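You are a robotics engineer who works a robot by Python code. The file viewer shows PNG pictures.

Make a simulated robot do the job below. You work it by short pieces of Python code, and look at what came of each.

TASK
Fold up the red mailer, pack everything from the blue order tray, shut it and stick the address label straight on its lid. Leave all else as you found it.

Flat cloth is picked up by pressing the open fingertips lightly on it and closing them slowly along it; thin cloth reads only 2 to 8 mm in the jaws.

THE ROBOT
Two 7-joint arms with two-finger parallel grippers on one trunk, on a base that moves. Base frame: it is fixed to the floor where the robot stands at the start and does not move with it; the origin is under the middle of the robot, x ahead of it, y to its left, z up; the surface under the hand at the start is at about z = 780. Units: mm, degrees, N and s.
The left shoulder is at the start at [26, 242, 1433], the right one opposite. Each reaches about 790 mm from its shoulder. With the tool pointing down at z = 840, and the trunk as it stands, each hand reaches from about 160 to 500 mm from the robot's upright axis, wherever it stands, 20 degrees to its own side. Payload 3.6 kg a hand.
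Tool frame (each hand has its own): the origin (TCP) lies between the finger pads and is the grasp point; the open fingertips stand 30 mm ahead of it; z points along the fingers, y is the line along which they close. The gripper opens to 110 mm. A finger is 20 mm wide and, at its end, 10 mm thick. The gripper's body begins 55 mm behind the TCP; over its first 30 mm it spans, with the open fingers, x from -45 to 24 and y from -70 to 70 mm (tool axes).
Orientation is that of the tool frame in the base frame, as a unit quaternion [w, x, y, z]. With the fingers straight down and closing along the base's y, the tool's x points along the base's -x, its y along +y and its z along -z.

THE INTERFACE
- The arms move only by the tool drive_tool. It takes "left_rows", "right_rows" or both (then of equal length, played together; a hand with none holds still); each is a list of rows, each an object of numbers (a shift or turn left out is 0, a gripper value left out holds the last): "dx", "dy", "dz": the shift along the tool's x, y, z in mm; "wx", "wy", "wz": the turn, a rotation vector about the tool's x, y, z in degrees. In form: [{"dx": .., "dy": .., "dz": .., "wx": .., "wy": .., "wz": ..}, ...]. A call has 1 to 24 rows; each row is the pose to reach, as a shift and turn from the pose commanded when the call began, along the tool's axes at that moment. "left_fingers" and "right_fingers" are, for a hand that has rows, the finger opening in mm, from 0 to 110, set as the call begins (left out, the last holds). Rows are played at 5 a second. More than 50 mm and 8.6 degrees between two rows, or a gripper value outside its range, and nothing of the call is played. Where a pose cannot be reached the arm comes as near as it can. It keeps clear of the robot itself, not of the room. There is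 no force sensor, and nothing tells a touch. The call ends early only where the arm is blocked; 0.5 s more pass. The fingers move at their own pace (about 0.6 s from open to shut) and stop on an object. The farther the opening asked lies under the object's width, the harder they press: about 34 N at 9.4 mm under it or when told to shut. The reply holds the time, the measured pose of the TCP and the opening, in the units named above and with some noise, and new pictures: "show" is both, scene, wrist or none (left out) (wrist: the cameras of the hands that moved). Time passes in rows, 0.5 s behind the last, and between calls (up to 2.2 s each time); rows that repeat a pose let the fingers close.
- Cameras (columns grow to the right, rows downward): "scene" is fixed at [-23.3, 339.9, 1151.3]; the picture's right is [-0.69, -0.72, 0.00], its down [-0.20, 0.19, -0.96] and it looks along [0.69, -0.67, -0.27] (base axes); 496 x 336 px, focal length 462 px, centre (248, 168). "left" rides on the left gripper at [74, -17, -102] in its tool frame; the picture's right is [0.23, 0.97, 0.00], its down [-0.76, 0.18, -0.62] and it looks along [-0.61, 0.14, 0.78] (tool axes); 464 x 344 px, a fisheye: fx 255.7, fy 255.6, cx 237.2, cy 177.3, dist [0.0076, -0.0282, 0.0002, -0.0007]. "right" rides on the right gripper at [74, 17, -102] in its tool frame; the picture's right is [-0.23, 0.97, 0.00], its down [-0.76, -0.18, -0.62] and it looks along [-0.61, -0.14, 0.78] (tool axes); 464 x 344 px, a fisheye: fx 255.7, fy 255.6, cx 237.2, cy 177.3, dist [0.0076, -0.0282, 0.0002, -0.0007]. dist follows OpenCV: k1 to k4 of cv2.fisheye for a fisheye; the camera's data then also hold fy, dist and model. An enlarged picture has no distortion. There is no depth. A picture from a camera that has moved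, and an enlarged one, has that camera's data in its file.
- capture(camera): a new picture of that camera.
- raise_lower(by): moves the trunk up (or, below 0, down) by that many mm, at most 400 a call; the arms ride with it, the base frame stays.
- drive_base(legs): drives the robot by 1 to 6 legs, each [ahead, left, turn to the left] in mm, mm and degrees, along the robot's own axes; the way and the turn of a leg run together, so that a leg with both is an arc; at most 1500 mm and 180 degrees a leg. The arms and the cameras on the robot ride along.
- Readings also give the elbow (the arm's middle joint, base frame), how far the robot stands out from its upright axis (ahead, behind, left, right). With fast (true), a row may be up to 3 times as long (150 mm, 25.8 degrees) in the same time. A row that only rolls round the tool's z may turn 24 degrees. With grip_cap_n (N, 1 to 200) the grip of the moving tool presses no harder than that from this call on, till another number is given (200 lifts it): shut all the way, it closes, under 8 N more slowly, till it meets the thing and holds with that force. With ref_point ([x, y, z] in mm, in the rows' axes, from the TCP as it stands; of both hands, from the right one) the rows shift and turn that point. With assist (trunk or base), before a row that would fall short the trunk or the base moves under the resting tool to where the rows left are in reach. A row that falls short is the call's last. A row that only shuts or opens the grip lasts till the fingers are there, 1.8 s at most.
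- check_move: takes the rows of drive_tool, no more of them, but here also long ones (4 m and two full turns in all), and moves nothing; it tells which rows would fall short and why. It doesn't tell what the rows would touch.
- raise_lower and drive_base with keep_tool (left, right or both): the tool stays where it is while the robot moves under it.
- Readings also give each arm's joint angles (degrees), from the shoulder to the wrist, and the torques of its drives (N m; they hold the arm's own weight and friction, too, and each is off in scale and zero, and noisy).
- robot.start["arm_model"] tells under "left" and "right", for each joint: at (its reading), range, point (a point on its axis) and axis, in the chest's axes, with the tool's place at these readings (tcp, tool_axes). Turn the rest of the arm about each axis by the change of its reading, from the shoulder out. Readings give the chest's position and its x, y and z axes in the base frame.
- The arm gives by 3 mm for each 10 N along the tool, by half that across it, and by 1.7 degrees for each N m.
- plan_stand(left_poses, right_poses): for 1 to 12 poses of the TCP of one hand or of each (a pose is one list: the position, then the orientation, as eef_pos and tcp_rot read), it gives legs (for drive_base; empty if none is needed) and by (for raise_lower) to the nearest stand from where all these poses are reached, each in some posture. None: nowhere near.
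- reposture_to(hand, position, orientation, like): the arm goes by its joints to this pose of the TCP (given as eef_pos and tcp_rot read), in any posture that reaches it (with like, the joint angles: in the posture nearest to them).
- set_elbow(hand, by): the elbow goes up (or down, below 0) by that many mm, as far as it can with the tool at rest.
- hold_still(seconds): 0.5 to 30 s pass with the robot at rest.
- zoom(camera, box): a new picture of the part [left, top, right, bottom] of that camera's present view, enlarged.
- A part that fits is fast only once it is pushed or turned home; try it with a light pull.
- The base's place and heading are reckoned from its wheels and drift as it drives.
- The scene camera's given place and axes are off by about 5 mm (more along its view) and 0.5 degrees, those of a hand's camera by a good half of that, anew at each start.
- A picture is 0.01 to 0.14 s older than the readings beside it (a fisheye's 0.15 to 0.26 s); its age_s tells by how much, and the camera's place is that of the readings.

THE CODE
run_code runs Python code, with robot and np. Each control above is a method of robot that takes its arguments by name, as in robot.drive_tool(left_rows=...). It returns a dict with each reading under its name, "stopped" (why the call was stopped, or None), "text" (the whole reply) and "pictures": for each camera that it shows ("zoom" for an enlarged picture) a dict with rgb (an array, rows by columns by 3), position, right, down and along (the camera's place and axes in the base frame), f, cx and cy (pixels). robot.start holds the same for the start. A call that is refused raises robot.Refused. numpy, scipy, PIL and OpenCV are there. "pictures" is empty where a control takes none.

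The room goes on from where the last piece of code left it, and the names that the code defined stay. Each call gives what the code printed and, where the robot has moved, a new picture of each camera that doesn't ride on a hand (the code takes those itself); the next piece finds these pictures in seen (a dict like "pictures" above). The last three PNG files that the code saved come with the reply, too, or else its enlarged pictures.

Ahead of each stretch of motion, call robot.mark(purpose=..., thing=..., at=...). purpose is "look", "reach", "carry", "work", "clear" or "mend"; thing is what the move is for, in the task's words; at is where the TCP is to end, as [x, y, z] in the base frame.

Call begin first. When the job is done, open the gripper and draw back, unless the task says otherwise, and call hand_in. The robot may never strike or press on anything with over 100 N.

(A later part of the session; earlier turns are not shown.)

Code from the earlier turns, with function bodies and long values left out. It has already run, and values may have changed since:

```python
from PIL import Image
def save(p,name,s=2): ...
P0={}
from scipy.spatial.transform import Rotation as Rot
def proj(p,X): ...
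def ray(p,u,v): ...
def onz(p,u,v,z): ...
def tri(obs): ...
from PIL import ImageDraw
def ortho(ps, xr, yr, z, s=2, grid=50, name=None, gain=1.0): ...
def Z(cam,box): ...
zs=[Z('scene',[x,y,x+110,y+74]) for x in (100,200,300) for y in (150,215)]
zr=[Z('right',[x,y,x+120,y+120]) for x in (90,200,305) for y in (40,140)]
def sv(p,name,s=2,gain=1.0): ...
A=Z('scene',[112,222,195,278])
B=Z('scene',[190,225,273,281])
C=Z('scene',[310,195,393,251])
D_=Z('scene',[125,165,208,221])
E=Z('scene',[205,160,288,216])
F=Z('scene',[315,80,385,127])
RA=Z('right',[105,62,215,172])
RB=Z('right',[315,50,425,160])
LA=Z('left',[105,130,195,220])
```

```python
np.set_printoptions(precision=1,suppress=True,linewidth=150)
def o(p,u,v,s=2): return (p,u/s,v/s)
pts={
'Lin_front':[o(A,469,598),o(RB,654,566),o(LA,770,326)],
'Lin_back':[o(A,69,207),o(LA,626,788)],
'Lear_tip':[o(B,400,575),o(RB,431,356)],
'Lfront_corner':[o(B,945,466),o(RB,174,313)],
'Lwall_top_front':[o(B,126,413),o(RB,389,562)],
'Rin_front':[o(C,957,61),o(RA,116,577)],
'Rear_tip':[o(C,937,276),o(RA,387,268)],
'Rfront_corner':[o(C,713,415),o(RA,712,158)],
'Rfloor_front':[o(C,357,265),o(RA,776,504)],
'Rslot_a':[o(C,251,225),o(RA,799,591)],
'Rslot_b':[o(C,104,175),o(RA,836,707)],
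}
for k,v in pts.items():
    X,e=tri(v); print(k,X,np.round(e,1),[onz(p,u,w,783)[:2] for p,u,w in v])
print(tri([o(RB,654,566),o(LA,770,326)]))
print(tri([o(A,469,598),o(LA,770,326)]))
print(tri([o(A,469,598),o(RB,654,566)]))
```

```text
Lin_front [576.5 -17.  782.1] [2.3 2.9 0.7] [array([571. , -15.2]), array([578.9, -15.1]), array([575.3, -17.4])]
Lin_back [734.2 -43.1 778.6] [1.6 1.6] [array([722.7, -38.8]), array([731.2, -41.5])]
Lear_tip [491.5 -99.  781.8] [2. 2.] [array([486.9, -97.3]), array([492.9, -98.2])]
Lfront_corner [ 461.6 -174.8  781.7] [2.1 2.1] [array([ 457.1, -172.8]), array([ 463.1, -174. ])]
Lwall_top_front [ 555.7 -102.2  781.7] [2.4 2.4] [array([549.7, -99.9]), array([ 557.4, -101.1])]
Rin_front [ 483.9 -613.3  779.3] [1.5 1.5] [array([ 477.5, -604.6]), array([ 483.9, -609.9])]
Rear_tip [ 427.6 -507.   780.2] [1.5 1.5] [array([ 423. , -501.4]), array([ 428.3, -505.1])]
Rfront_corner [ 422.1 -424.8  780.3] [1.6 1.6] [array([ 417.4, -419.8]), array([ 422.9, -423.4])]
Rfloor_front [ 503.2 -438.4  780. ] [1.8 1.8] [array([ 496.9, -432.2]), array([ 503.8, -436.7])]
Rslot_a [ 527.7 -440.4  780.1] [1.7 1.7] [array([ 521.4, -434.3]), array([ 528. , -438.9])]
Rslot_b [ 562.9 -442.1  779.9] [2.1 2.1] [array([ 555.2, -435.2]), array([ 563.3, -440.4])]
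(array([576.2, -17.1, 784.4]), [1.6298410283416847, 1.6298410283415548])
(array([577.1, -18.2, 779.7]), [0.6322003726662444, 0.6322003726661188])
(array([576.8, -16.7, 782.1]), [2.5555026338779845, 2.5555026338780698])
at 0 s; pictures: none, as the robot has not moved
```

```python
fl=tri(pts['Lfront_corner'])[0]; fr=tri(pts['Rfront_corner'])[0]
li=tri(pts['Lin_front'])[0]; ri=tri(pts['Rin_front'])[0]
print(np.degrees(np.arctan2(-(fl-fr)[0],(fl-fr)[1])),np.degrees(np.arctan2(-(li-ri)[0],(li-ri)[1])),np.linalg.norm(fl-fr),np.linalg.norm(li-ri))
class Fr:
    def __init__(s,x,y,yaw,z=779.0):
        s.o=np.array([x,y,z],float); s.yaw=yaw; s.R=Rot.from_euler('z',yaw,degrees=True).as_matrix()
    def w(s,p): return np.asarray(p,float)@s.R.T+s.o
    def l(s,p): return (np.asarray(p,float)-s.o)@s.R
BX=Fr(608,-325.5,-8.9)
for k,v in pts.items(): print(k,BX.l(tri(v)[0]))
def nrm(v): v=np.asarray(v,float); return v/np.linalg.norm(v)
def ori(z,x=None,y=None):
    z=nrm(z)
    if x is not None:
        x=np.asarray(x,float); x=nrm(x-z*(x@z)); y=np.cross(z,x)
    else:
        y=np.asarray(y,float); y=nrm(y-z*(y@z)); x=np.cross(y,z)
    return np.stack([x,y,z],1)
def quat(R): q=Rot.from_matrix(R).as_quat(); return [float(q[3]),float(q[0]),float(q[1]),float(q[2])]
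def q2R(q): return Rot.from_quat([q[1],q[2],q[3],q[0]]).as_matrix()
def pl(p,R,F=None):
    F=F or BX
    return [float(a) for a in F.w(p)]+quat(F.R@R)
Rd=ori([0,0,-1],x=[-1,0,0])
for u in (-100,0,60,130):
    r=robot.plan_stand(left_poses=[pl([u,150,30],Rd)],right_poses=[pl([u,-150,30],Rd)])
    print(u,r['text'])
```

```text
-8.980611706625718 -8.83098973226159 253.06037194709103 603.4394360181536
Lin_front [-78.8 299.9   3.1]
Lin_back [ 81.  298.5  -0.4]
Lear_tip [-150.2  205.7    2.8]
Lfront_corner [-168.   126.2    2.7]
Lwall_top_front [-86.2 212.5   2.7]
Rin_front [ -78.1 -303.5    0.3]
Rear_tip [-150.1 -207.3    1.2]
Rfront_corner [-168.3 -126.9    1.3]
Rfloor_front [ -86.  -127.7    1. ]
Rslot_a [ -61.6 -126.     1.1]
Rslot_b [ -26.6 -122.2    0.9]
-100 legs: [[75.0, -75.0, 0.0]]
by: -400.0
0 legs: [[225.0, -75.0, 0.0]]
by: -300.0
60 legs: [[225.0, -150.0, 0.0]]
by: -300.0
130 legs: [[300.0, -150.0, 0.0]]
by: -300.0
at 0 s; pictures: scene
```

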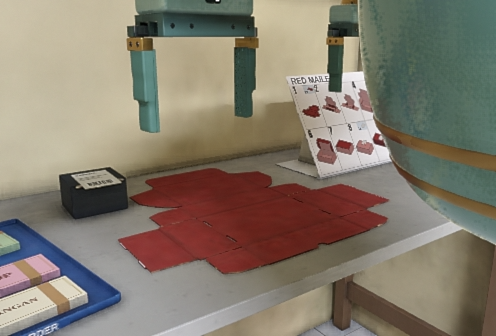

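```python
r=robot.capture(camera='scene'); print(r.keys()); print(r['text'])
S=[robot.capture(camera='scene') for i in range(6)]
for k in ['left_eef_pos','right_eef_pos','left_tcp_rot','right_joint torques']:
    if k in S[0]: print(k,[list(s[k]) for s in S])
print([m for m in dir(robot) if not m.startswith('_')])
```

```text
dict_keys(['stopped', 'text', 'taken', 'pictures'])
taken
['Refused', 'start']
at 0 s; pictures: none, as the robot has not moved
```

```python
from scipy.optimize import least_squares
AM=robot.start['arm_model']
ST={'r':robot.start}
def chest(r=None):
    r=r or ST['r']; return np.array(r['chest position'],float),np.array(r['chest axes'],float).T
def fk(h,q,ch=None,full=False):
    m=AM[h]; T=np.eye(4); P=[]; A=[]
    for i in range(7):
        a=np.array(m['axis'][i]); p=np.array(m['point'][i])
        P.append(T[:3,:3]@p+T[:3,3]); A.append(T[:3,:3]@a)
        R=Rot.from_rotvec(a/np.linalg.norm(a)*np.radians(q[i]-m['at'][i])).as_matrix()
        M=np.eye(4); M[:3,:3]=R; M[:3,3]=p-R@p; T=T@M
    p=T[:3,:3]@np.array(m['tcp'])+T[:3,3]; R=T[:3,:3]@np.array(m['tool_axes']).T
    c,C=ch if ch is not None else chest()
    p=c+C@p; R=C@R
    if full: return p,R,np.array(P)@C.T+c,np.array(A)@C.T
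    return p,R
for h in ('left','right'):
    p,R,P,A_=fk(h,robot.start[h+'_joint angles'],full=True); print(p,robot.start[h+'_eef_pos'],P[3],robot.start[h+'_elbow']); print(P)
r=robot.check_move(left_rows=[{'dz':100}]); print(r.keys()); print(r['text'])
```

```text
[ 345.    50.3 1095.3] [345.7, 50.2, 1094.6] [ 259.8  323.4 1241.2] [258.6, 323.9, 1238.3]
[[  25.9  173.5 1433. ]
 [  25.9  241.6 1433. ]
 [  92.1  273.8 1375.3]
 [ 259.8  323.4 1241.2]
 [ 303.2  237.  1243.8]
 [ 345.    50.3 1285.4]
 [ 345.    50.2 1230.3]]
[ 412.9 -336.9 1095.7] [413.6, -336.8, 1095.0] [ 192.4 -186.7 1173.4] [190.7, -188.1, 1174.3]
[[  25.9 -173.8 1433.1]
 [  25.9 -241.9 1433.1]
 [  68.7 -221.  1352.5]
 [ 192.4 -186.7 1173.4]
 [ 275.  -232.5 1193.8]
 [ 412.8 -337.  1285.8]
 [ 412.8 -337.  1230.8]]
dict_keys(['stopped', 'text', 'every row is in reach', 'pictures'])
every row is in reach
at 0 s; pictures: scene
```

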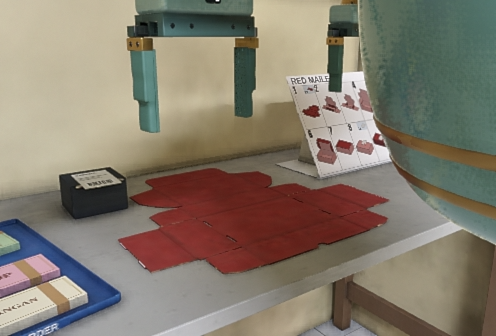

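```python
def upd(r):
    ST['r']=r
    if r['stopped']: print('STOPPED',r['stopped'])
    return r
def meas(h,r=None):
    r=r or ST['r']; return np.array(r[h+'_eef_pos'],float),q2R(r[h+'_tcp_rot'])
robot.mark(purpose='reach',thing='red mailer',at=[float(a) for a in BX.w([-105,-337,316])])
r=upd(robot.drive_base(legs=[[112,-237,-8.9]])); print(r['text'])
```

```text
time: 2.3
left_eef_pos: [443.4, -241.0, 1095.5]
left_tcp_rot: [-0.001, 0.078, 0.997, 0.001]
left_grip_width: 110.0
left_joint angles: [49.8, 20.2, -71.6, 108.0, 99.5, -128.1, 123.3]
left_joint torques: [13.25, -1.73, 4.79, 3.54, 0.07, -0.02, 0.02]
left_elbow: [401.2, 43.0, 1241.9]
right_eef_pos: [449.8, -633.2, 1095.3]
right_tcp_rot: [0.0, 0.078, 0.997, 0.001]
right_grip_width: 110.0
right_joint angles: [29.0, -13.0, 30.9, 101.6, 78.3, 163.6, 68.8]
right_joint torques: [13.33, 1.23, -3.18, 5.41, -0.08, -0.07, 0.04]
right_elbow: [254.6, -451.4, 1173.6]
trunk travel left (down, up): [-546.0, 217.0]
robot x, y, heading: [93.3, -234.9, -8.9]
stands out: [469.0, 317.0, 386.0, 408.0]
chest position: [100.5, -237.4, 1433.7]
chest axes: [[0.9875, -0.1569, -0.0166], [0.1569, 0.9876, 0.0009], [0.0162, -0.0035, 0.9999]]
at 2 s; pictures: scene
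```

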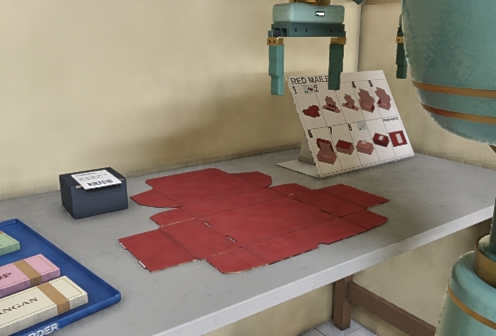

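```python
sv(Z('scene',[380,130,496,336]),'z1.png',2,1.3)
sv(Z('scene',[330,62,420,170]),'z2.png',2,1.1)
P1={c:robot.capture(camera=c)['pictures'][c] for c in ('left','right')}
sv(P1['left'],'z3.png',2)
```

```text
at 2 s; pictures: z1.png, z2.png, z3.png
```

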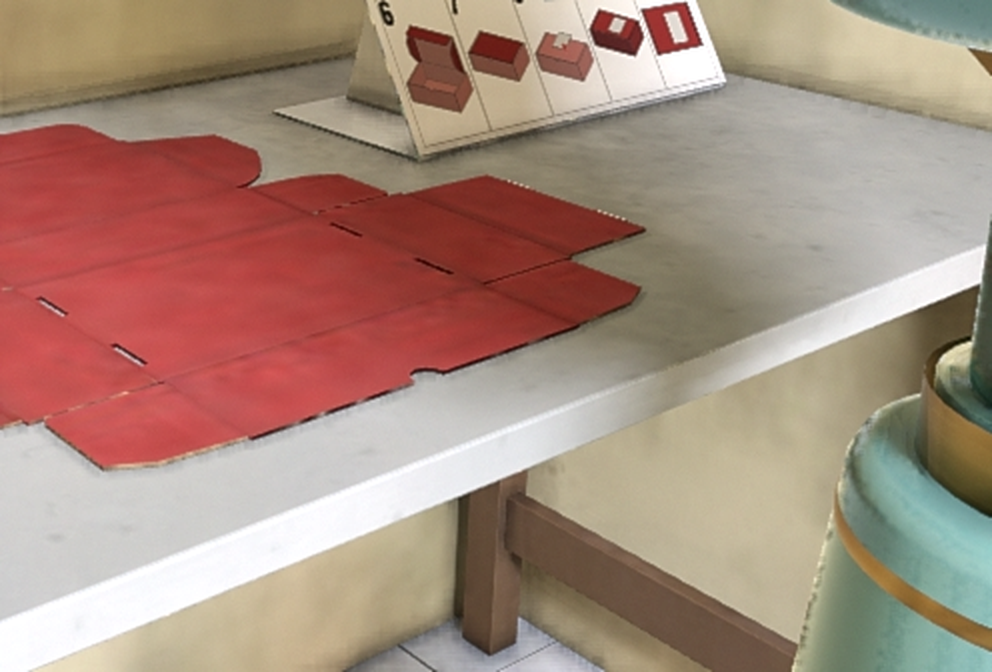

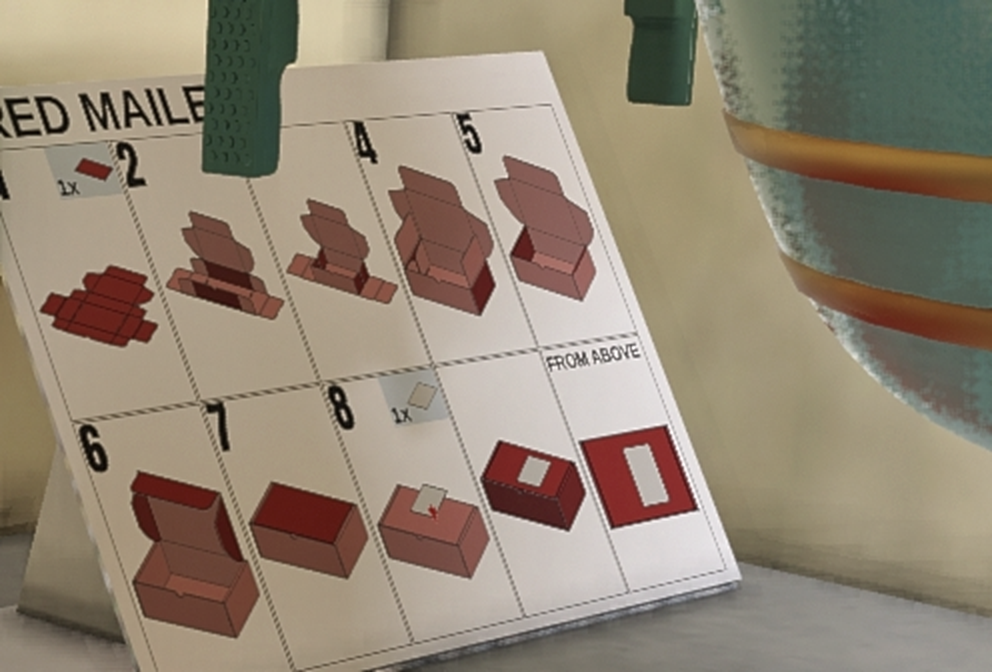

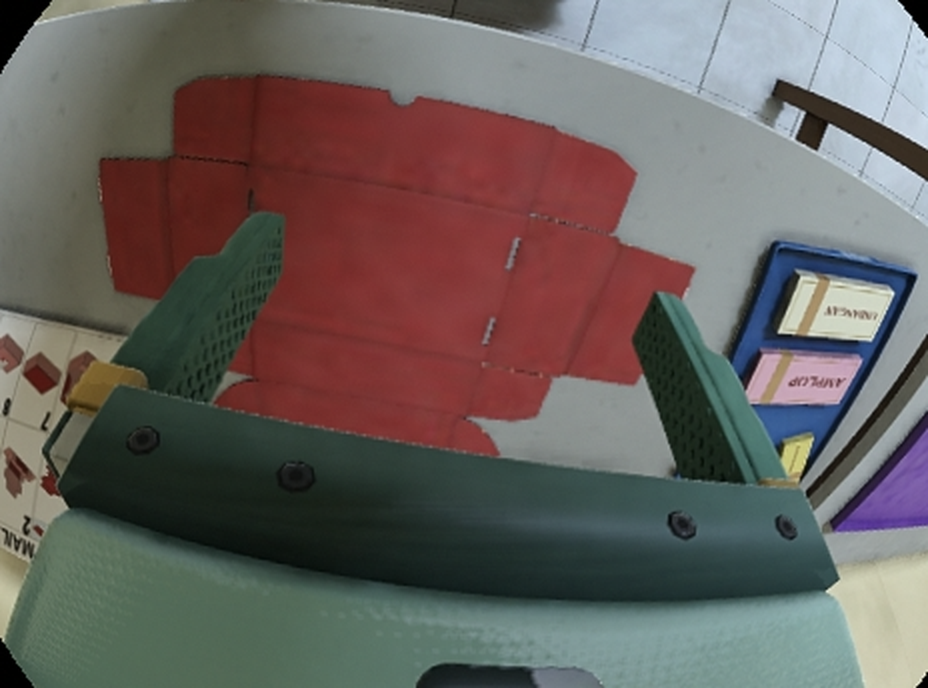

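```python
sc=seen['scene']; ax=np.array([93.3,-234.9])
for uv in [(447,300),(446,330),(403,20),(402,60),(410,90),(430,120),(460,138),(478,250),(494,200)]:
    d=ray(sc,*uv); c=sc['position']; t=((ax-c[:2])@d[:2])/(d[:2]@d[:2]); X=c+t*d; print(uv,round(np.linalg.norm(X[:2]-ax)),round(X[2]))
def orthoB(ps,ur,vr,z,s=2,grid=50,name=None,gain=1.2,F=None,lines=None):
    F=F or BX
    if isinstance(ps,dict): ps=[ps]
    qs=[]
    for p in ps:
        q=dict(p); q['position']=F.l(p['position'])
        for k in ('right','down','along'): q[k]=p[k]@F.R
        qs.append(q)
    im=ortho(qs,ur,vr,z,s,grid,None,gain)
    if lines:
        D=ImageDraw.Draw(im)
        for L in lines: D.line([((vr[1]-p[1])*s,(ur[1]-p[0])*s) for p in L],fill=(0,255,0))
    if name: im.save(name)
    return im
zl=[Z('left',[x,y,x+120,y+120]) for x in (40,140,240) for y in (20,120)]
orthoB([P1['left']]+zl,(-260,260),(-330,330),2,2,name='o1.png')
orthoB([P0['right']]+zr,(-260,260),(-330,330),2,2,name='o2.png')
```

```text
(447, 300) 87 827
(446, 330) 83 783
(403, 20) 170 1168
(402, 60) 167 1125
(410, 90) 155 1092
(430, 120) 130 1057
(460, 138) 96 1038
(478, 250) 61 901
(494, 200) 52 967
at 2 s; pictures: o1.png, o2.png
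```

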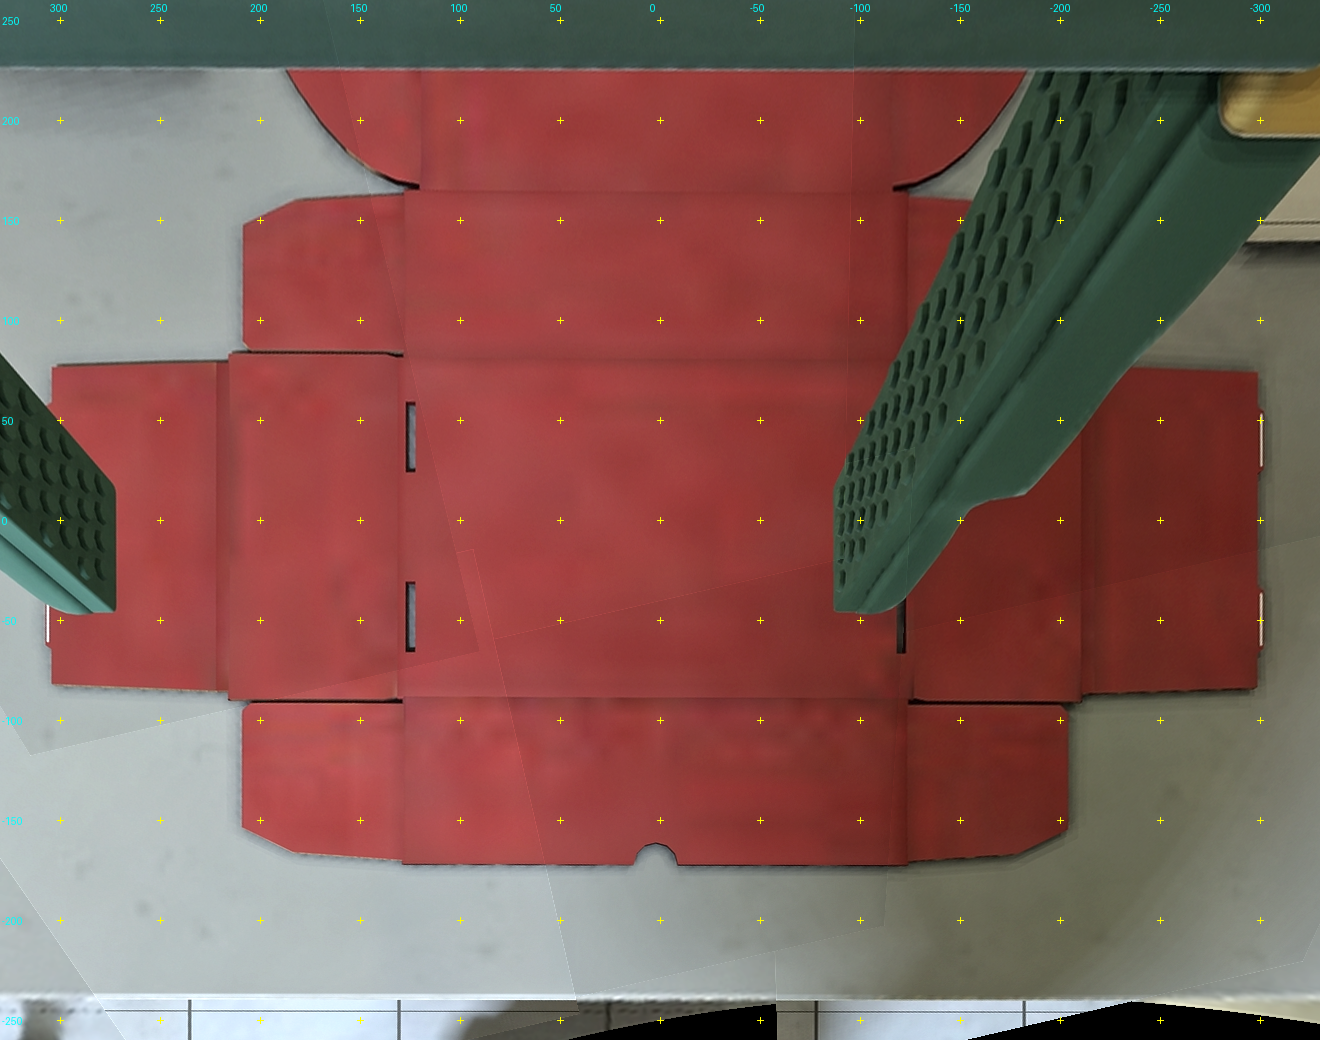

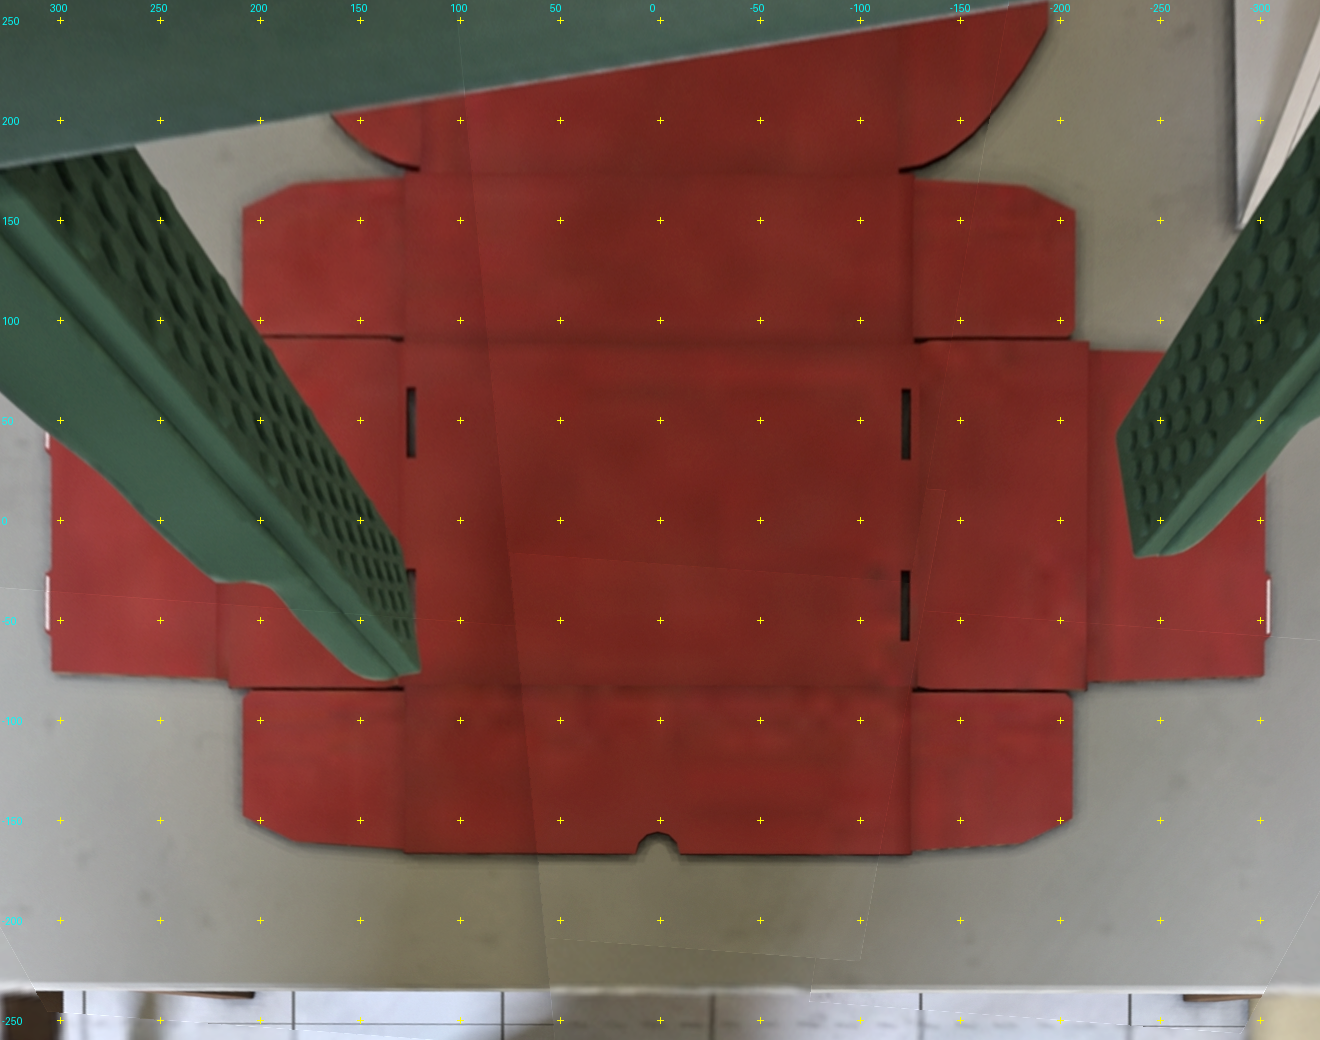

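```python
def _skew(a): return np.array([[0,-a[2],a[1]],[a[2],0,-a[0]],[-a[1],a[0],0]])
_AM={h:dict(a=[nrm(a) for a in AM[h]['axis']],p=[np.array(p,float) for p in AM[h]['point']],at=np.array(AM[h]['at']),rg=np.array(AM[h]['range']),tcp=np.array(AM[h]['tcp']),ta=np.array(AM[h]['tool_axes']).T) for h in ('left','right')}
for h in _AM: _AM[h]['K']=[_skew(a) for a in _AM[h]['a']]; _AM[h]['K2']=[K@K for K in _AM[h]['K']]
def fk(h,q,ch=None,full=False):
    m=_AM[h]; c,C=ch if ch is not None else chest()
    R=C.copy(); t=c.copy(); P=np.zeros((7,3)); A=np.zeros((7,3)); d=np.radians(np.asarray(q,float)-m['at']); s=np.sin(d); co=1-np.cos(d)
    for i in range(7):
        P[i]=R@m['p'][i]+t; A[i]=R@m['a'][i]
        R=R@(np.eye(3)+s[i]*m['K'][i]+co[i]*m['K2'][i]); t=P[i]-R@m['p'][i]
    p=R@m['tcp']+t; R=R@m['ta']
    return (p,R,P,A) if full else (p,R)
def rv(R): return Rot.from_matrix(R).as_rotvec()
def ik(h,p,R,q0,ch=None,it=60,cen=0.02):
    m=_AM[h]; q=np.array(q0,float); lo,hi=m['rg'][:,0]+1,m['rg'][:,1]-1; mid=(lo+hi)/2; half=(hi-lo)/2
    for k in range(it):
        pp,RR,P,A=fk(h,q,ch,True)
        e=np.r_[(p-pp)/300,rv(R@RR.T)]
        if k>8 and np.linalg.norm(e)<1e-3: break
        J=np.vstack([np.cross(A,pp-P).T/300,A.T])
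        x=(q-mid)/half; w=1/(1+ 30*np.abs(x)**20)
        Jw=J*w; Ji=(Jw.T)@np.linalg.inv(Jw@J.T+1e-4*np.eye(6))
        n=np.linalg.norm(e); 
        if n>0.3: e=e*0.3/n
        dq=Ji@e+(np.eye(7)-Ji@J)@(-cen*10*x**7 if k<it-10 else 0*x)
        q=np.clip(q+np.degrees(dq),lo,hi)
    pp,RR,P,A=fk(h,q,ch,True)
    return q,np.linalg.norm(p-pp),np.degrees(np.linalg.norm(rv(R@RR.T))),P
def interp(p0,R0,p1,R1,n):
    w=rv(R0.T@R1)
    return [(p0+(p1-p0)*t,R0@Rot.from_rotvec(w*t).as_matrix()) for t in np.arange(1,n+1)/n]
def simpath(h,keys,ch,q=None,F=None,verbose=True):
    F=F or BX
    q=np.array(q if q is not None else ST['r'][h+'_joint angles'],float); p,R=fk(h,q,ch); out=[]
    for name,kp,kR in keys:
        p1=F.w(kp); R1=F.R@kR
        n=int(max(np.linalg.norm(p1-p)/40,np.degrees(np.linalg.norm(rv(R.T@R1)))/10,1))+1
        me=0
        for pp,RR in interp(p,R,p1,R1,n):
            q,e,ea,P=ik(h,pp,RR,q,ch); me=max(me,e+ea)
        p,R=p1,R1; out.append(q.copy())
        if verbose: print(f'{name:12s} err {me:5.1f}',np.round(q),'elbow',np.round(F.l(P[3])),'wrist',np.round(F.l(P[5])))
    return out
def sd(a): return np.sin(np.radians(a))
def cd(a): return np.cos(np.radians(a))
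def tip2tcp(tip,R,y=0,x=0): return np.asarray(tip,float)-R@np.array([x,y,30.])
def mkch(D,z,v=10): return (np.r_[BX.w([-D+7,v,0])[:2],z],BX.R@Rot.from_euler('y',-0.92,degrees=True).as_matrix())
def K(n,tip,R): return (n,tip2tcp(tip,R),R)
keysL=[K('scoop ear',[125,152,0],Rd),K('ear45',[125,128,57],Rd),
 K('fork',[125,150,25],ori([0,-cd(45),-sd(45)],x=[-1,0,0])),
 K('wall90',[85,150,35],ori([0,-cd(40),-sd(40)],x=[0,0,-1])),
 K('ear90',[50,127,35],ori([sd(25),0,-cd(25)],x=[-1,0,0])),
 K('scoopF',[-113,70,0],ori([0,0,-1],x=[0,1,0])),
 K('F120',[0,70,60],ori([0,0,-1],x=[0,1,0])),
 K('scoopS',[0,248,0],Rd),K('S90',[0,130,160],Rd),K('Sin',[0,110,20],Rd)]
keysR=[K('hold',[10,-50,3],ori([sd(30),sd(15),-cd(30)],x=[-1,0,0])),K('hold2',[0,-70,3],ori([0,sd(20),-cd(20)],x=[0,-1,0]))]
for z in (1280,1213,1150):
    print(z); simpath('left',keysL,mkch(437,z)); simpath('right',keysR,mkch(437,z))
```

```text
1280
scoop ear    err 252.1 [ 68. -22. -68.   3.  92. -68.  11.] elbow [-147.  110.  410.] wrist [106.  14. 306.]
ear45        err   0.1 [ 62.   2. -75.  31.  90. -88.  55.] elbow [-128.  237.  368.] wrist [125. 128. 277.]
fork         err 864.7 [ 169.  146.  129.    3.  163. -163.  -54.] elbow [-440.  408.  231.] wrist [-489.  578.    3.]
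wall90       err 860.2 [ 169.  146.  130.    3.  163. -163. -144.] elbow [-440.  408.  231.] wrist [-489.  578.    3.]
ear90        err 819.1 [ 169.  146.  143.    3.  163. -163. -110.] elbow [-434.  412.  233.] wrist [-487.  580.    4.]
scoopF       err 923.0 [ 169.  146.  146.    3.  115.  -81. -171.] elbow [-434.  413.  234.] wrist [-486.  581.    4.]
F120         err 853.0 [ 169.  146.  145.    3.  105.  -74. -171.] elbow [-434.  413.  234.] wrist [-486.  581.    4.]
scoopS       err 823.6 [ 169.  146.  131.    3.  160. -163.  -92.] elbow [-439.  408.  231.] wrist [-489.  578.    3.]
S90          err 840.0 [ 169.  146.  133.    3.  163. -163. -120.] elbow [-438.  409.  232.] wrist [-489.  579.    3.]
Sin          err 835.0 [ 169.  146.  130.    3.  163. -163. -103.] elbow [-439.  408.  231.] wrist [-489.  578.    3.]
hold         err   0.1 [ -1. -18.  -4.  91. 156.  73. 164.] elbow [-384. -132.  206.] wrist [ -96. -105.  187.]
hold2        err   0.2 [ 17. -15.   4.  75. 147. 113.  54.] elbow [-289. -153.  224.] wrist [  -0. -145.  210.]
1213
scoop ear    err   0.0 [ 60.   7. -68.  39.  87. -94.  57.] elbow [-131.  265.  293.] wrist [125. 152. 220.]
ear45        err   0.0 [  64.    9.  -68.   48.   93. -104.   68.] elbow [-123.  273.  312.] wrist [125. 128. 277.]
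fork         err   0.0 [ 52.  14. -38.  30. 112. -92.  21.] elbow [-150.  310.  270.] wrist [125. 306. 181.]
wall90       err   0.0 [  37.   17.  -20.   53.  107. -102.  -57.] elbow [-202.  331.  215.] wrist [ 85. 319. 176.]
ear90        err   0.0 [  20.    8.  -32.   98.   41. -111.   69.] elbow [-275.  281.  154.] wrist [-43. 127. 234.]
scoopF       err   0.0 [  42.   23.  -77.  106.   85. -115.   25.] elbow [-201.  346.  221.] wrist [-113.   70.  220.]
F120         err   0.0 [  60.   18.  -79.   87.   98. -109.   11.] elbow [-140.  323.  293.] wrist [  0.  70. 280.]
scoopS       err   0.0 [ 54.  42. -79.  91.  92. -92.  76.] elbow [-202.  441.  296.] wrist [ -0. 248. 220.]
S90          err   0.0 [  79.   31.  -86.  100.  116. -109.  104.] elbow [-132.  387.  386.] wrist [  0. 130. 380.]
Sin          err   0.0 [ 62.  24. -88.  87.  95. -96.  93.] elbow [-145.  353.  301.] wrist [  0. 110. 240.]
hold         err   0.1 [ -1. -18.  -8. 103. 148.  89. 161.] elbow [-381. -129.  140.] wrist [ -96. -105.  187.]
hold2        err   0.0 [ 18. -12.  -2.  87. 141. 132.  50.] elbow [-284. -165.  156.] wrist [  -0. -145.  210.]
1150
scoop ear    err   0.0 [  65.   13.  -71.   52.   96. -103.   68.] elbow [-123.  297.  255.] wrist [125. 152. 220.]
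ear45        err   0.0 [  71.   13.  -72.   56.  104. -111.   76.] elbow [-113.  293.  283.] wrist [125. 128. 277.]
fork         err   0.0 [ 52.  22. -42.  49. 118. -95.  37.] elbow [-160.  349.  211.] wrist [125. 306. 181.]
wall90       err   0.0 [  39.   21.  -22.   65.  113. -106.  -44.] elbow [-202.  354.  161.] wrist [ 85. 319. 176.]
ear90        err   0.0 [  33.   18.  -44.  105.   62. -122.   88.] elbow [-224.  329.  132.] wrist [-43. 127. 234.]
scoopF       err   0.0 [  60.   25.  -87.  113.   98. -111.   33.] elbow [-153.  357.  228.] wrist [-113.   70.  220.]
F120         err   0.0 [  73.   20.  -86.   92.  110. -109.   16.] elbow [-119.  334.  291.] wrist [  0.  70. 280.]
scoopS       err   0.0 [ 67.  46. -87.  98. 101. -95.  82.] elbow [-191.  457.  283.] wrist [ -0. 248. 220.]
S90          err   0.0 [  91.   31.  -91.  101.  127. -109.  104.] elbow [-129.  389.  381.] wrist [  0. 130. 380.]
Sin          err   0.0 [ 73.  26. -92.  94. 105. -98.  99.] elbow [-130.  364.  289.] wrist [  0. 110. 240.]
hold         err   0.1 [  3. -16. -12. 112. 141. 105. 159.] elbow [-362. -137.   77.] wrist [ -96. -105.  188.]
hold2        err   0.0 [ 23.  -4. -12.  95. 143. 147.  52.] elbow [-260. -204.   98.] wrist [  -0. -145.  210.]
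at 2 s; pictures: none, as the robot has not moved
```

```python
robot.mark(purpose='reach',thing='red mailer',at=[float(a) for a in BX.w([-88,58,96])])
r=upd(robot.drive_base(legs=[[88,0,0]])); print(r['robot x, y, heading'],r['stopped'])
if not r['stopped']:
    P2={c:robot.capture(camera=c)['pictures'][c] for c in ('left','right')}
    zl2=[Z('left',[x,y,x+120,y+120]) for x in (40,140,240) for y in (0,100)]
    zr2=[Z('right',[x,y,x+120,y+120]) for x in (140,240,340) for y in (0,100)]
    r=upd(robot.raise_lower(by=-220)); print(r['text'])
```

```text
[177.9, -247.6, -9.1] None
time: 7.3
left_eef_pos: [527.3, -252.8, 875.4]
left_tcp_rot: [0.0, 0.077, 0.997, 0.001]
left_grip_width: 110.0
left_joint angles: [79.3, 22.8, -100.0, 115.9, 98.1, -99.3, 126.6]
left_joint torques: [13.12, -0.84, 5.74, 1.8, -0.06, 0.05, -0.04]
left_elbow: [576.5, 27.7, 1115.5]
right_eef_pos: [534.1, -646.4, 840.3]
right_tcp_rot: [-0.046, 0.079, 0.996, 0.003]
right_grip_width: 110.0
right_joint angles: [29.9, -14.4, 32.1, 103.2, 76.7, 163.2, 67.2]
right_joint torques: [11.59, 1.32, -3.52, 5.22, -0.01, -0.13, 0.13]
right_elbow: [354.1, -461.2, 937.4]
trunk travel left (down, up): [-326.0, 437.0]
robot x, y, heading: [177.6, -247.6, -9.1]
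stands out: [489.0, 319.0, 396.0, 407.0]
chest position: [224.3, -256.0, 1212.7]
chest axes: [[0.9799, -0.1555, -0.1251], [0.1567, 0.9876, 0.0002], [0.1236, -0.0198, 0.9921]]
at 7 s; pictures: scene, 081_zoom.png, 082_zoom.png, 083_zoom.png
```

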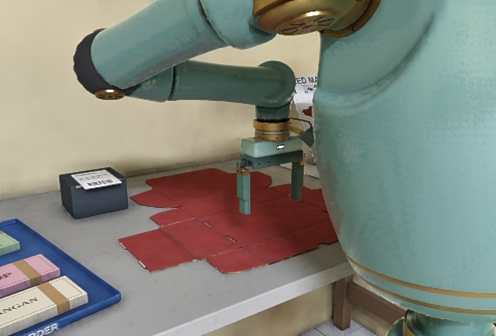

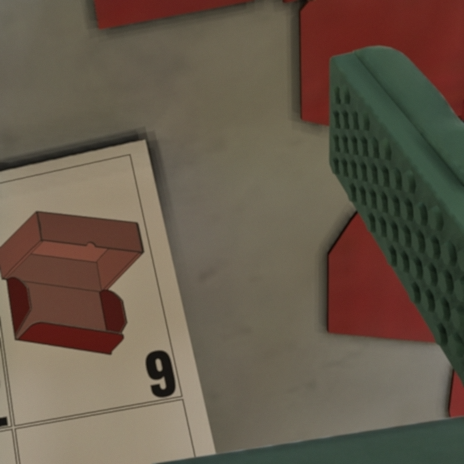

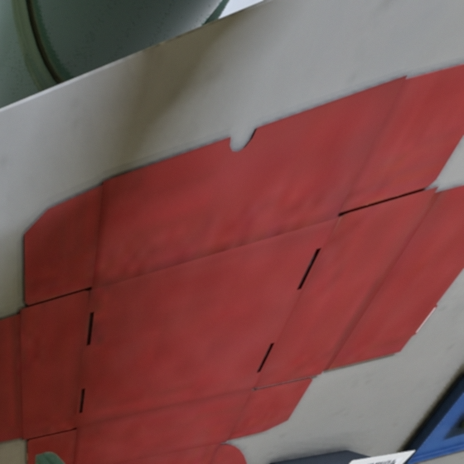

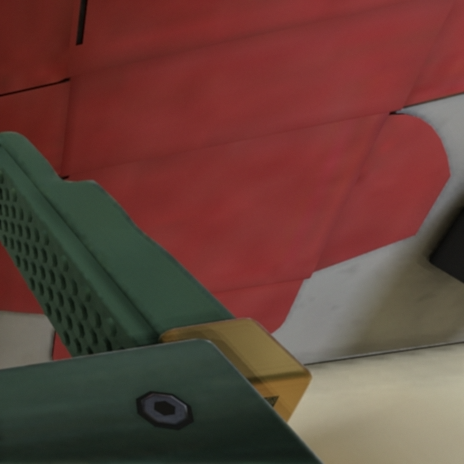

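```python
G1=Z('scene',[215,95,335,225]); sv(G1,'z1.png',2.4,1.2)
P3={c:robot.capture(camera=c)['pictures'][c] for c in ('left','right')}
sv(P3['left'],'z2.png',2); sv(P3['right'],'z3.png',2)
print(BX.l(meas('left')[0]),BX.l(meas('right')[0]))
```

```text
[-91.   59.3  96.4] [ -23.4 -328.5   61.3]
at 7 s; pictures: z1.png, z2.png, z3.png
```

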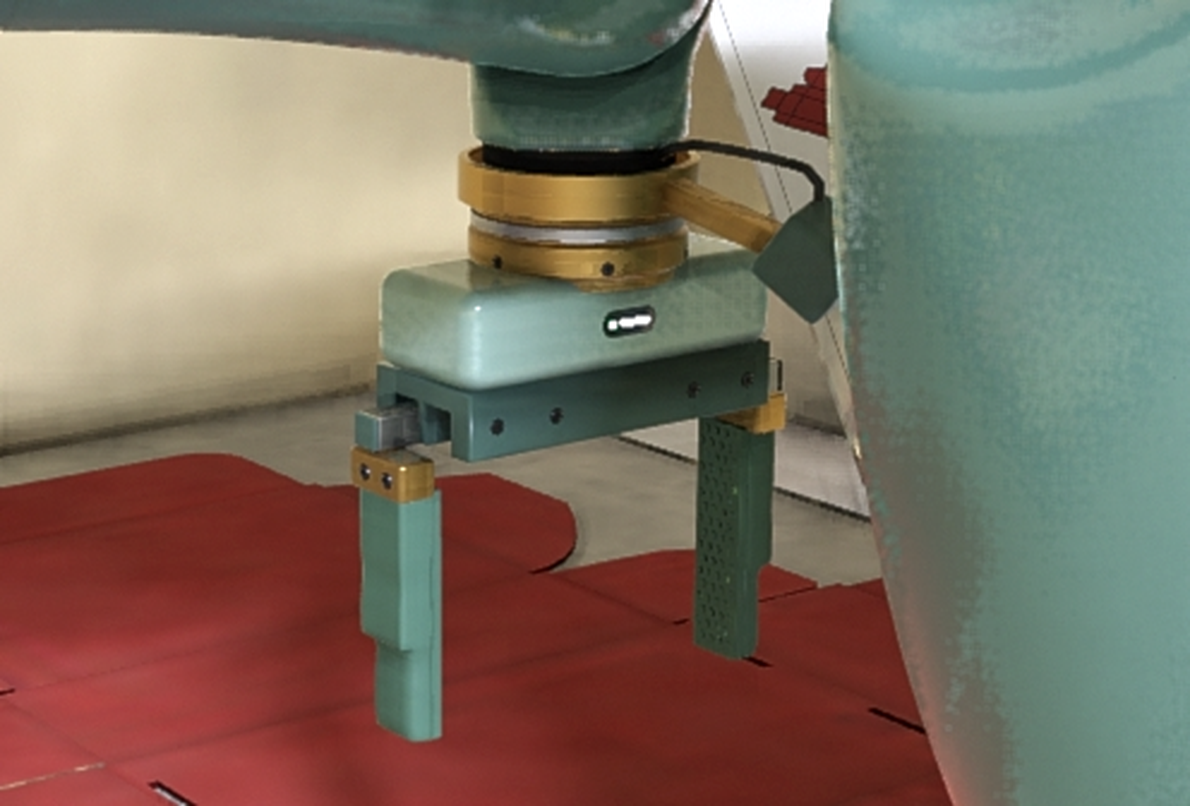

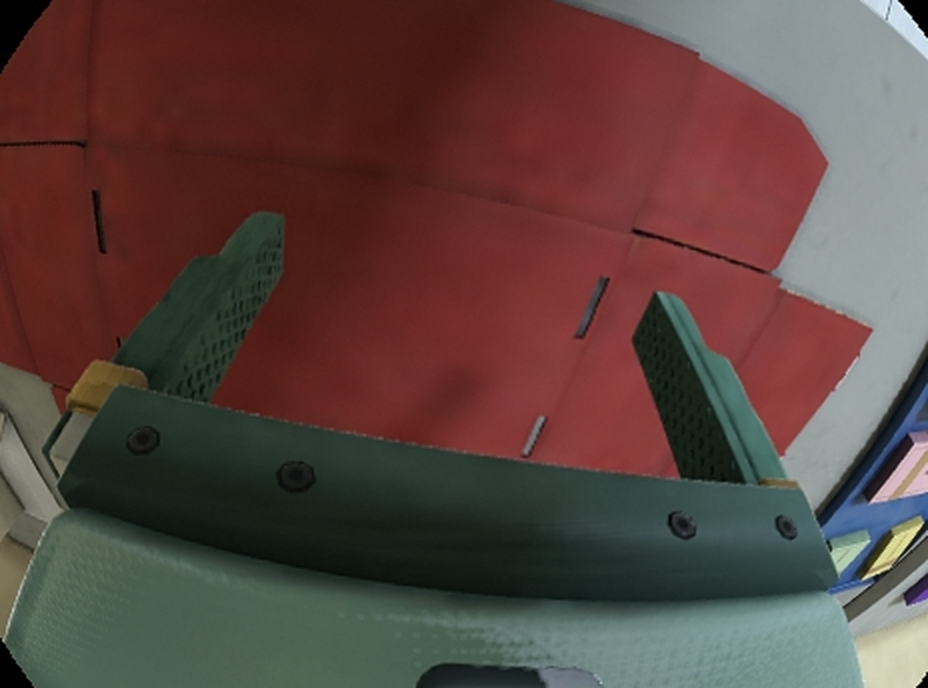

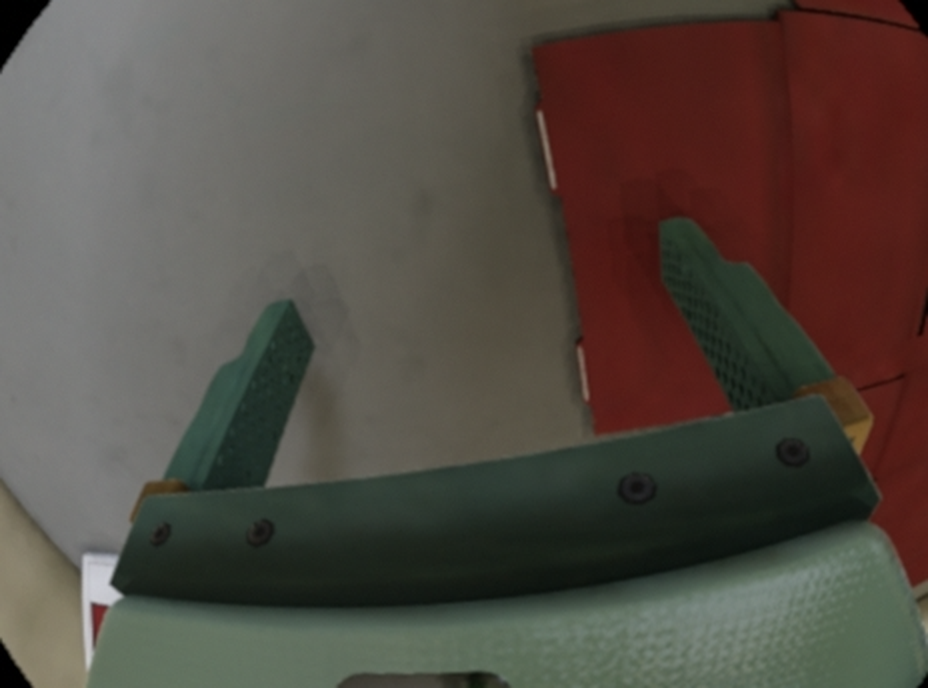

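```python
from scipy.ndimage import map_coordinates, gaussian_filter
zl3=[Z('left',[x,y,x+140,y+140]) for x in (0,240,324) for y in (0,100)]
zr3=[Z('right',[x,y,x+140,y+140]) for x in (220,324) for y in (0,90)]
zs3=[Z('scene',[x,y,x+90,y+61]) for x,y in ((110,215),(190,222),(120,165),(170,190))]
MOUNT={'left':(np.array([74,-17,-102.]),),'right':(np.array([74,17,-102.]),)}
# nominal mount from the start readings
def camR(p): return np.stack([p['right'],p['down'],p['along']],1)
MR={};MP={}
for h in ('left','right'):
    Rs=[];ps=[]
    for p,rd in ((P0[h],robot.start),(P3[h],ST['r'])):
        t,R=meas(h,rd); Rs.append(R.T@camR(p)); ps.append(R.T@(p['position']-t))
    print(h,ps,np.round(Rs[0].T,3).tolist(),np.degrees(rv(Rs[0].T@Rs[1])))
    MR[h]=Rot.from_matrix(np.array(Rs)).mean().as_matrix(); MP[h]=np.mean(ps,0)
def toolof(h,full):
    R=camR(full)@MR[h].T; U,_,Vt=np.linalg.svd(R); R=U@Vt
    return full['position']-R@MP[h],R
DN=['vin','vtop','vear','vwall','s0','s1','uf','uo','ui0','ui1','su0','su1','ue0','ue1','ue2','ue3']
D0=np.array([301.5,213.2,206.4,126.3,120.3,124.7,168.0,86.7,82.5,79.3,27.7,62.5,87.6,165.5,162,149])
def edges(D):
    d=dict(zip(DN,D)); E=[]
    for su in (1,-1):
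        for sv_ in (1,-1):
            L=[((d['ui0'],222),(d['ui1'],d['vin'])),((d['ui1'],d['vin']),(62,d['vin'])),((26,d['vin']),(0,d['vin'])),
               ((93,d['vear']),(d['ue3'],d['vear'])),((d['ue3'],d['vear']),(d['ue2'],180)),((d['ue2'],180),(d['ue1'],d['vwall']+3)),
               ((d['su0'],d['s0']),(d['su1'],d['s0'])),((d['su1'],d['s1']),(d['su0'],d['s1'])),
               ((d['su1'],d['s0']),(d['su1'],d['s1'])),((d['su0'],d['s1']),(d['su0'],d['s0']))]
            ins=[(0,260),(0,260),(0,260),(120,160),(120,160),(120,160),(45,0),(45,200),(100,122),(0,122)]
            if su==-1: L.append(((d['uf'],d['vwall']),(d['uf'],14))); ins.append((100,60))
            for (a,b),c in zip(L,ins):
                f=np.array([su,sv_]); E.append((np.array(a)*f,np.array(b)*f,np.array(c)*f))
    return E
def esamples(D):
    P=[];T=[];N=[]
    for (a,b,c),(a0,b0,c0) in zip(edges(D),edges(D0)):
        n=max(int(np.linalg.norm(b0-a0)/6),1); t=nrm(b-a); nn=np.array([-t[1],t[0]]); nn=nn if nn@(c-a)<0 else -nn
        for s in (np.arange(n)+1)/(n+1): P.append(a+(b-a)*s); T.append(t); N.append(nn)
    z=np.zeros((len(P),1)); return np.hstack([P,z]),np.hstack([T,z]),np.hstack([N,z])
def corr(p,piv,Rp,d6):
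    # rigid correction given in frame (piv,Rp)
    Rc=Rp@Rot.from_rotvec(np.radians(d6[3:])).as_matrix()@Rp.T; q=dict(p)
    q['position']=piv+Rc@(p['position']-piv)+Rp@d6[:3]
    for k in ('right','down','along'): q[k]=Rc@p[k]
    return q
def redness(p):
    a=p['rgb'].astype(float); return gaussian_filter((a[...,0]-a[...,1]),0.6)
def isred(p):
    a=gaussian_filter(p['rgb'].astype(float),(0.6,0.6,0)); return (a[...,0]>1.7*a[...,1])&(a[...,0]>35)
def isfinger(p):
    a=gaussian_filter(p['rgb'].astype(float),(1,1,0)); return (a[...,1]>a[...,0]*1.2+2)
VIEWS=[('right',0,P0['right'],zr+[RA,RB]),('left',0,P0['left'],[LA]),('left',1,P1['left'],zl),('left',2,P2['left'],zl2),('right',2,P2['right'],zr2),('left',2,P3['left'],zl3),('right',2,P3['right'],zr3),('scene',0,P0['scene'],zs+[A,B,C]+zs3)]
def findedges(q,X,Nw,rng,red,msk,fing):
    ss=np.linspace(-rng,rng,41); Y=X[:,None]+ss[None,:,None]*Nw[:,None]
    uv=proj(q,Y)-0.5; h,w=red.shape
    ok=((uv[...,0]>1)&(uv[...,0]<w-2)&(uv[...,1]>1)&(uv[...,1]<h-2)).all(1)&((X-q['position'])@q['along']>10)
    val=map_coordinates(red,[uv[...,1],uv[...,0]],order=1); fg=map_coordinates(fing.astype(float),[uv[...,1],uv[...,0]],order=0).max(1)>0
    g=-(val[:,2:]-val[:,:-2]); i=g.argmax(1); idx=np.arange(len(X))
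    ok&=(~fg)&(i>0)&(i<38)&(val[:,:10].max(1)>25)&(val.max(1)-val.min(1)>0.5*val.max(1))
    i=np.clip(i,1,37); a,b,c=g[idx,i-1],g[idx,i],g[idx,i+1]; off=0.5*(a-c)/np.minimum(a-2*b+c,-1e-6)
    s=ss[i+1]+np.clip(off,-1,1)*(ss[1]-ss[0])
    return ok,proj(q,X+s[:,None]*Nw)
nD=len(D0); nV=len(VIEWS)
def unpack(x):
    D=x[:nD]; zt=x[nD]; poses=x[nD+1:nD+10].reshape(3,3); cam=dict(zip(('left','right','scene'),x[nD+10:nD+28].reshape(3,6))); nu=x[nD+28:].reshape(nV,6)
    return D,zt,poses,cam,nu
def vcorr(i,p,cam,nu):
    c,st,full,zz=VIEWS[i]
    if c=='scene': return corr(p,full['position'],camR(full),cam[c])
    t,R=toolof(c,full); return corr(p,full['position'],R,cam[c]+nu[i])
x=np.r_[D0,781,np.tile([607,-324.5,-8.9],3),np.zeros(18),np.zeros(6*nV)]
sig=np.r_[np.full(nD,3.),3,np.tile([20,20,3],3),[1.8]*3,[.18]*3,[1.8]*3,[.18]*3,[3,3,5],[.3]*3,np.tile([.4]*3+[.07]*3,nV)]
x0=x.copy()
PRE={id(p):(redness(p),isred(p),isfinger(p)) for v in VIEWS for p in v[3]}
for rng in (7,4,2,1.5):
    D,zt,poses,cam,nu=unpack(x); P,T,N=esamples(D); OBS=[]
    for i,(c,st,full,zz) in enumerate(VIEWS):
        F=Fr(*poses[st],zt)
        for p in zz:
            q=vcorr(i,p,cam,nu); ok,uv=findedges(q,F.w(P),N@F.R.T,rng,*PRE[id(p)])
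            if ok.sum(): OBS.append((i,p,np.where(ok)[0],uv[ok]))
    def res(x):
        D,zt,poses,cam,nu=unpack(x); P,T,N=esamples(D); out=[]
        for i,p,ix,uv in OBS:
            F=Fr(*poses[VIEWS[i][1]],zt); q=vcorr(i,p,cam,nu)
            d=((uv[:,0]-q['cx'])/q['f'])[:,None]*q['right']+((uv[:,1]-q['cy'])/q['f'])[:,None]*q['down']+q['along']
            X=F.l(q['position']+d*((zt-q['position'][2])/d[:,2])[:,None])
            out.append(((X-P[ix])*N[ix]).sum(1)/(1.6 if VIEWS[i][0]=='scene' else 0.8))
        return np.r_[np.concatenate(out),(x-x0)/sig,(poses[1]-poses[0])/[4,4,.4],(poses[2]-poses[1])/[2,2,.3]]
    s=least_squares(res,x,loss='soft_l1',f_scale=1.0,max_nfev=12); x=s.x
    rr=res(x); n=sum(len(o_[2]) for o_ in OBS); print(rng,n,np.median(np.abs(rr[:n])))
np.set_printoptions(precision=2)
D,zt,poses,cam,nu=unpack(x); print(dict(zip(DN,np.round(D,1)))); print(zt,poses,cam,nu)
```

```text
left [array([  74.2,  -16.9, -103.3]), array([  74.1,  -17.4, -103.1])] [[0.227, 0.974, 0.002], [-0.762, 0.179, -0.622], [-0.606, 0.14, 0.783]] [-0.1  0.1  0.2]
right [array([  72.9,   16.4, -101.9]), array([  72. ,   17.8, -101.1])] [[-0.227, 0.974, -0.001], [-0.762, -0.178, -0.623], [-0.607, -0.141, 0.782]] [-0.  -0.2 -0.1]
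7 1977 0.11902148685972946
4 2204 0.12168530730017749
2 2233 0.13944504306378466
1.5 2208 0.14701355726874255
{'vin': np.float64(299.8), 'vtop': np.float64(213.2), 'vear': np.float64(205.3), 'vwall': np.float64(126.3), 's0': np.float64(119.7), 's1': np.float64(124.2), 'uf': np.float64(167.3), 'uo': np.float64(86.7), 'ui0': np.float64(81.4), 'ui1': np.float64(78.5), 'su0': np.float64(27.5), 'su1': np.float64(61.8), 'ue0': np.float64(87.6), 'ue1': np.float64(165.0), 'ue2': np.float64(161.5), 'ue3': np.float64(149.3)}
784.5034005999878 [[ 604.18 -325.53   -9.04]
 [ 603.1  -322.97   -9.05]
 [ 600.16 -322.14   -9.05]] {'left': array([-0.74,  1.24,  0.91,  0.21,  0.06,  0.05]), 'right': array([ 0.64, -0.85, -0.18, -0.08,  0.35, -0.05]), 'scene': array([ 1.9 ,  1.15, -1.01,  0.29, -0.07,  0.23])} [[-0.1  -0.02  0.36  0.04  0.01  0.03]
 [ 0.08  0.06  0.04 -0.01  0.02 -0.  ]
 [ 0.06  0.   -1.61 -0.01 -0.02  0.  ]
 [ 0.06 -0.4   0.13  0.    0.06  0.01]
 [ 0.05  0.13  0.07 -0.01  0.03 -0.02]
 [-0.28  0.39  0.35  0.05 -0.04 -0.  ]
 [ 0.08 -0.15 -0.7  -0.04 -0.02 -0.01]
 [ 0.    0.    0.    0.    0.    0.  ]]
at 7 s; pictures: 100_zoom.png, 101_zoom.png, 102_zoom.png
```

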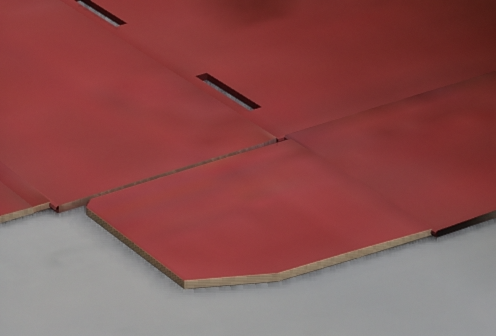

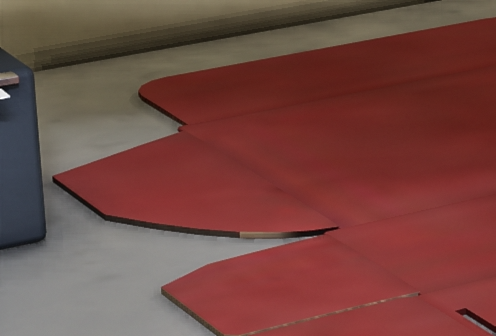

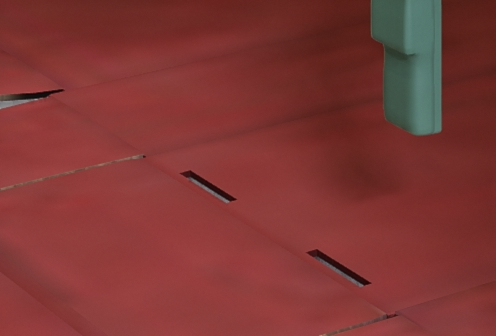

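```python
CAM={k:v.copy() for k,v in cam.items()}
FULL={}
def fix(c,p,full=None):
    if c=='scene': return corr(p,P0['scene']['position'],camR(P0['scene']),CAM[c])
    t,R=toolof(c,full if full is not None else p); return corr(p,p['position'],R,CAM[c])
def boxlines(lo,hi):
    import itertools
    V=np.array(list(itertools.product(*zip(lo,hi))),float); L=[]
    for i in range(8):
        for j in range(i+1,8):
            if bin(i^j).count('1')==1: L.append(np.array([V[i],V[j]]))
    return L
def gboxes(h,w):
    B=[]
    for s in (1,-1):
        for (x0,x1,y0,y1,z0,z1) in ((-10,10,0,10,2,30),(-10,10,0,15,-44,2),(-12.5,12.5,0,17,-56,-44)):
            ys=sorted([s*(w/2+y0),s*(w/2+y1)]); B.append(((x0,ys[0],z0),(x1,ys[1],z1)))
    B+= [((-23,-58,-75),(23,58,-55)),((-24,-60,-105),(24,60,-75)),((-36,-36,-140),(36,36,-105)),((-35,-35,-225),(35,35,-140))]
    cy=-17 if h=='left' else 17
    B.append(((58,cy-20,-135),(104,cy+20,-92)))
    return B
def overlay(p,lines,name,s=2,gain=1.2,col=(0,255,0),pts=None):
    a=np.clip(p['rgb'].astype(float)*gain,0,255).astype(np.uint8); im=Image.fromarray(a); im=im.resize((int(im.width*s),int(im.height*s)),Image.LANCZOS); Dr=ImageDraw.Draw(im)
    for L in lines:
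        L=np.asarray(L,float); Q=np.concatenate([np.linspace(L[i],L[i+1],8) for i in range(len(L)-1)])
        if ((Q-p['position'])@p['along']).min()<5: continue
        Dr.line([tuple(q) for q in proj(p,Q)*s],fill=col)
    if pts is not None:
        for q in proj(p,np.array(pts))*s: Dr.ellipse([q[0]-3,q[1]-3,q[0]+3,q[1]+3],outline=(255,255,0))
    if name: im.save(name)
    return im
def glines(h,t,R,w,n=None): return [L@R.T+t for b in gboxes(h,w)[:n] for L in boxlines(*b)]
t,R=meas('left'); overlay(fix('scene',G1),glines('left',t,R,110),'z1.png',2.4)
FT={}
for h,bs in (('left',([95,95,155,155],[305,135,365,195])),('right',([110,135,170,195],[315,95,375,155]))):
    t,R=toolof(h,P3[h]); ims=[]
    for b in bs:
        z=Z(h,b); FT[h,b[0]]=z; ims.append(overlay(fix(h,z,P3[h]),glines(h,t,R,110,6),None,1.5,1.5))
    im=Image.new('RGB',(ims[0].width*2,ims[0].height)); im.paste(ims[0],(0,0)); im.paste(ims[1],(ims[0].width,0)); im.save(h+'_f.png')
```

```text
at 7 s; pictures: z1.png, left_f.png, right_f.png
```

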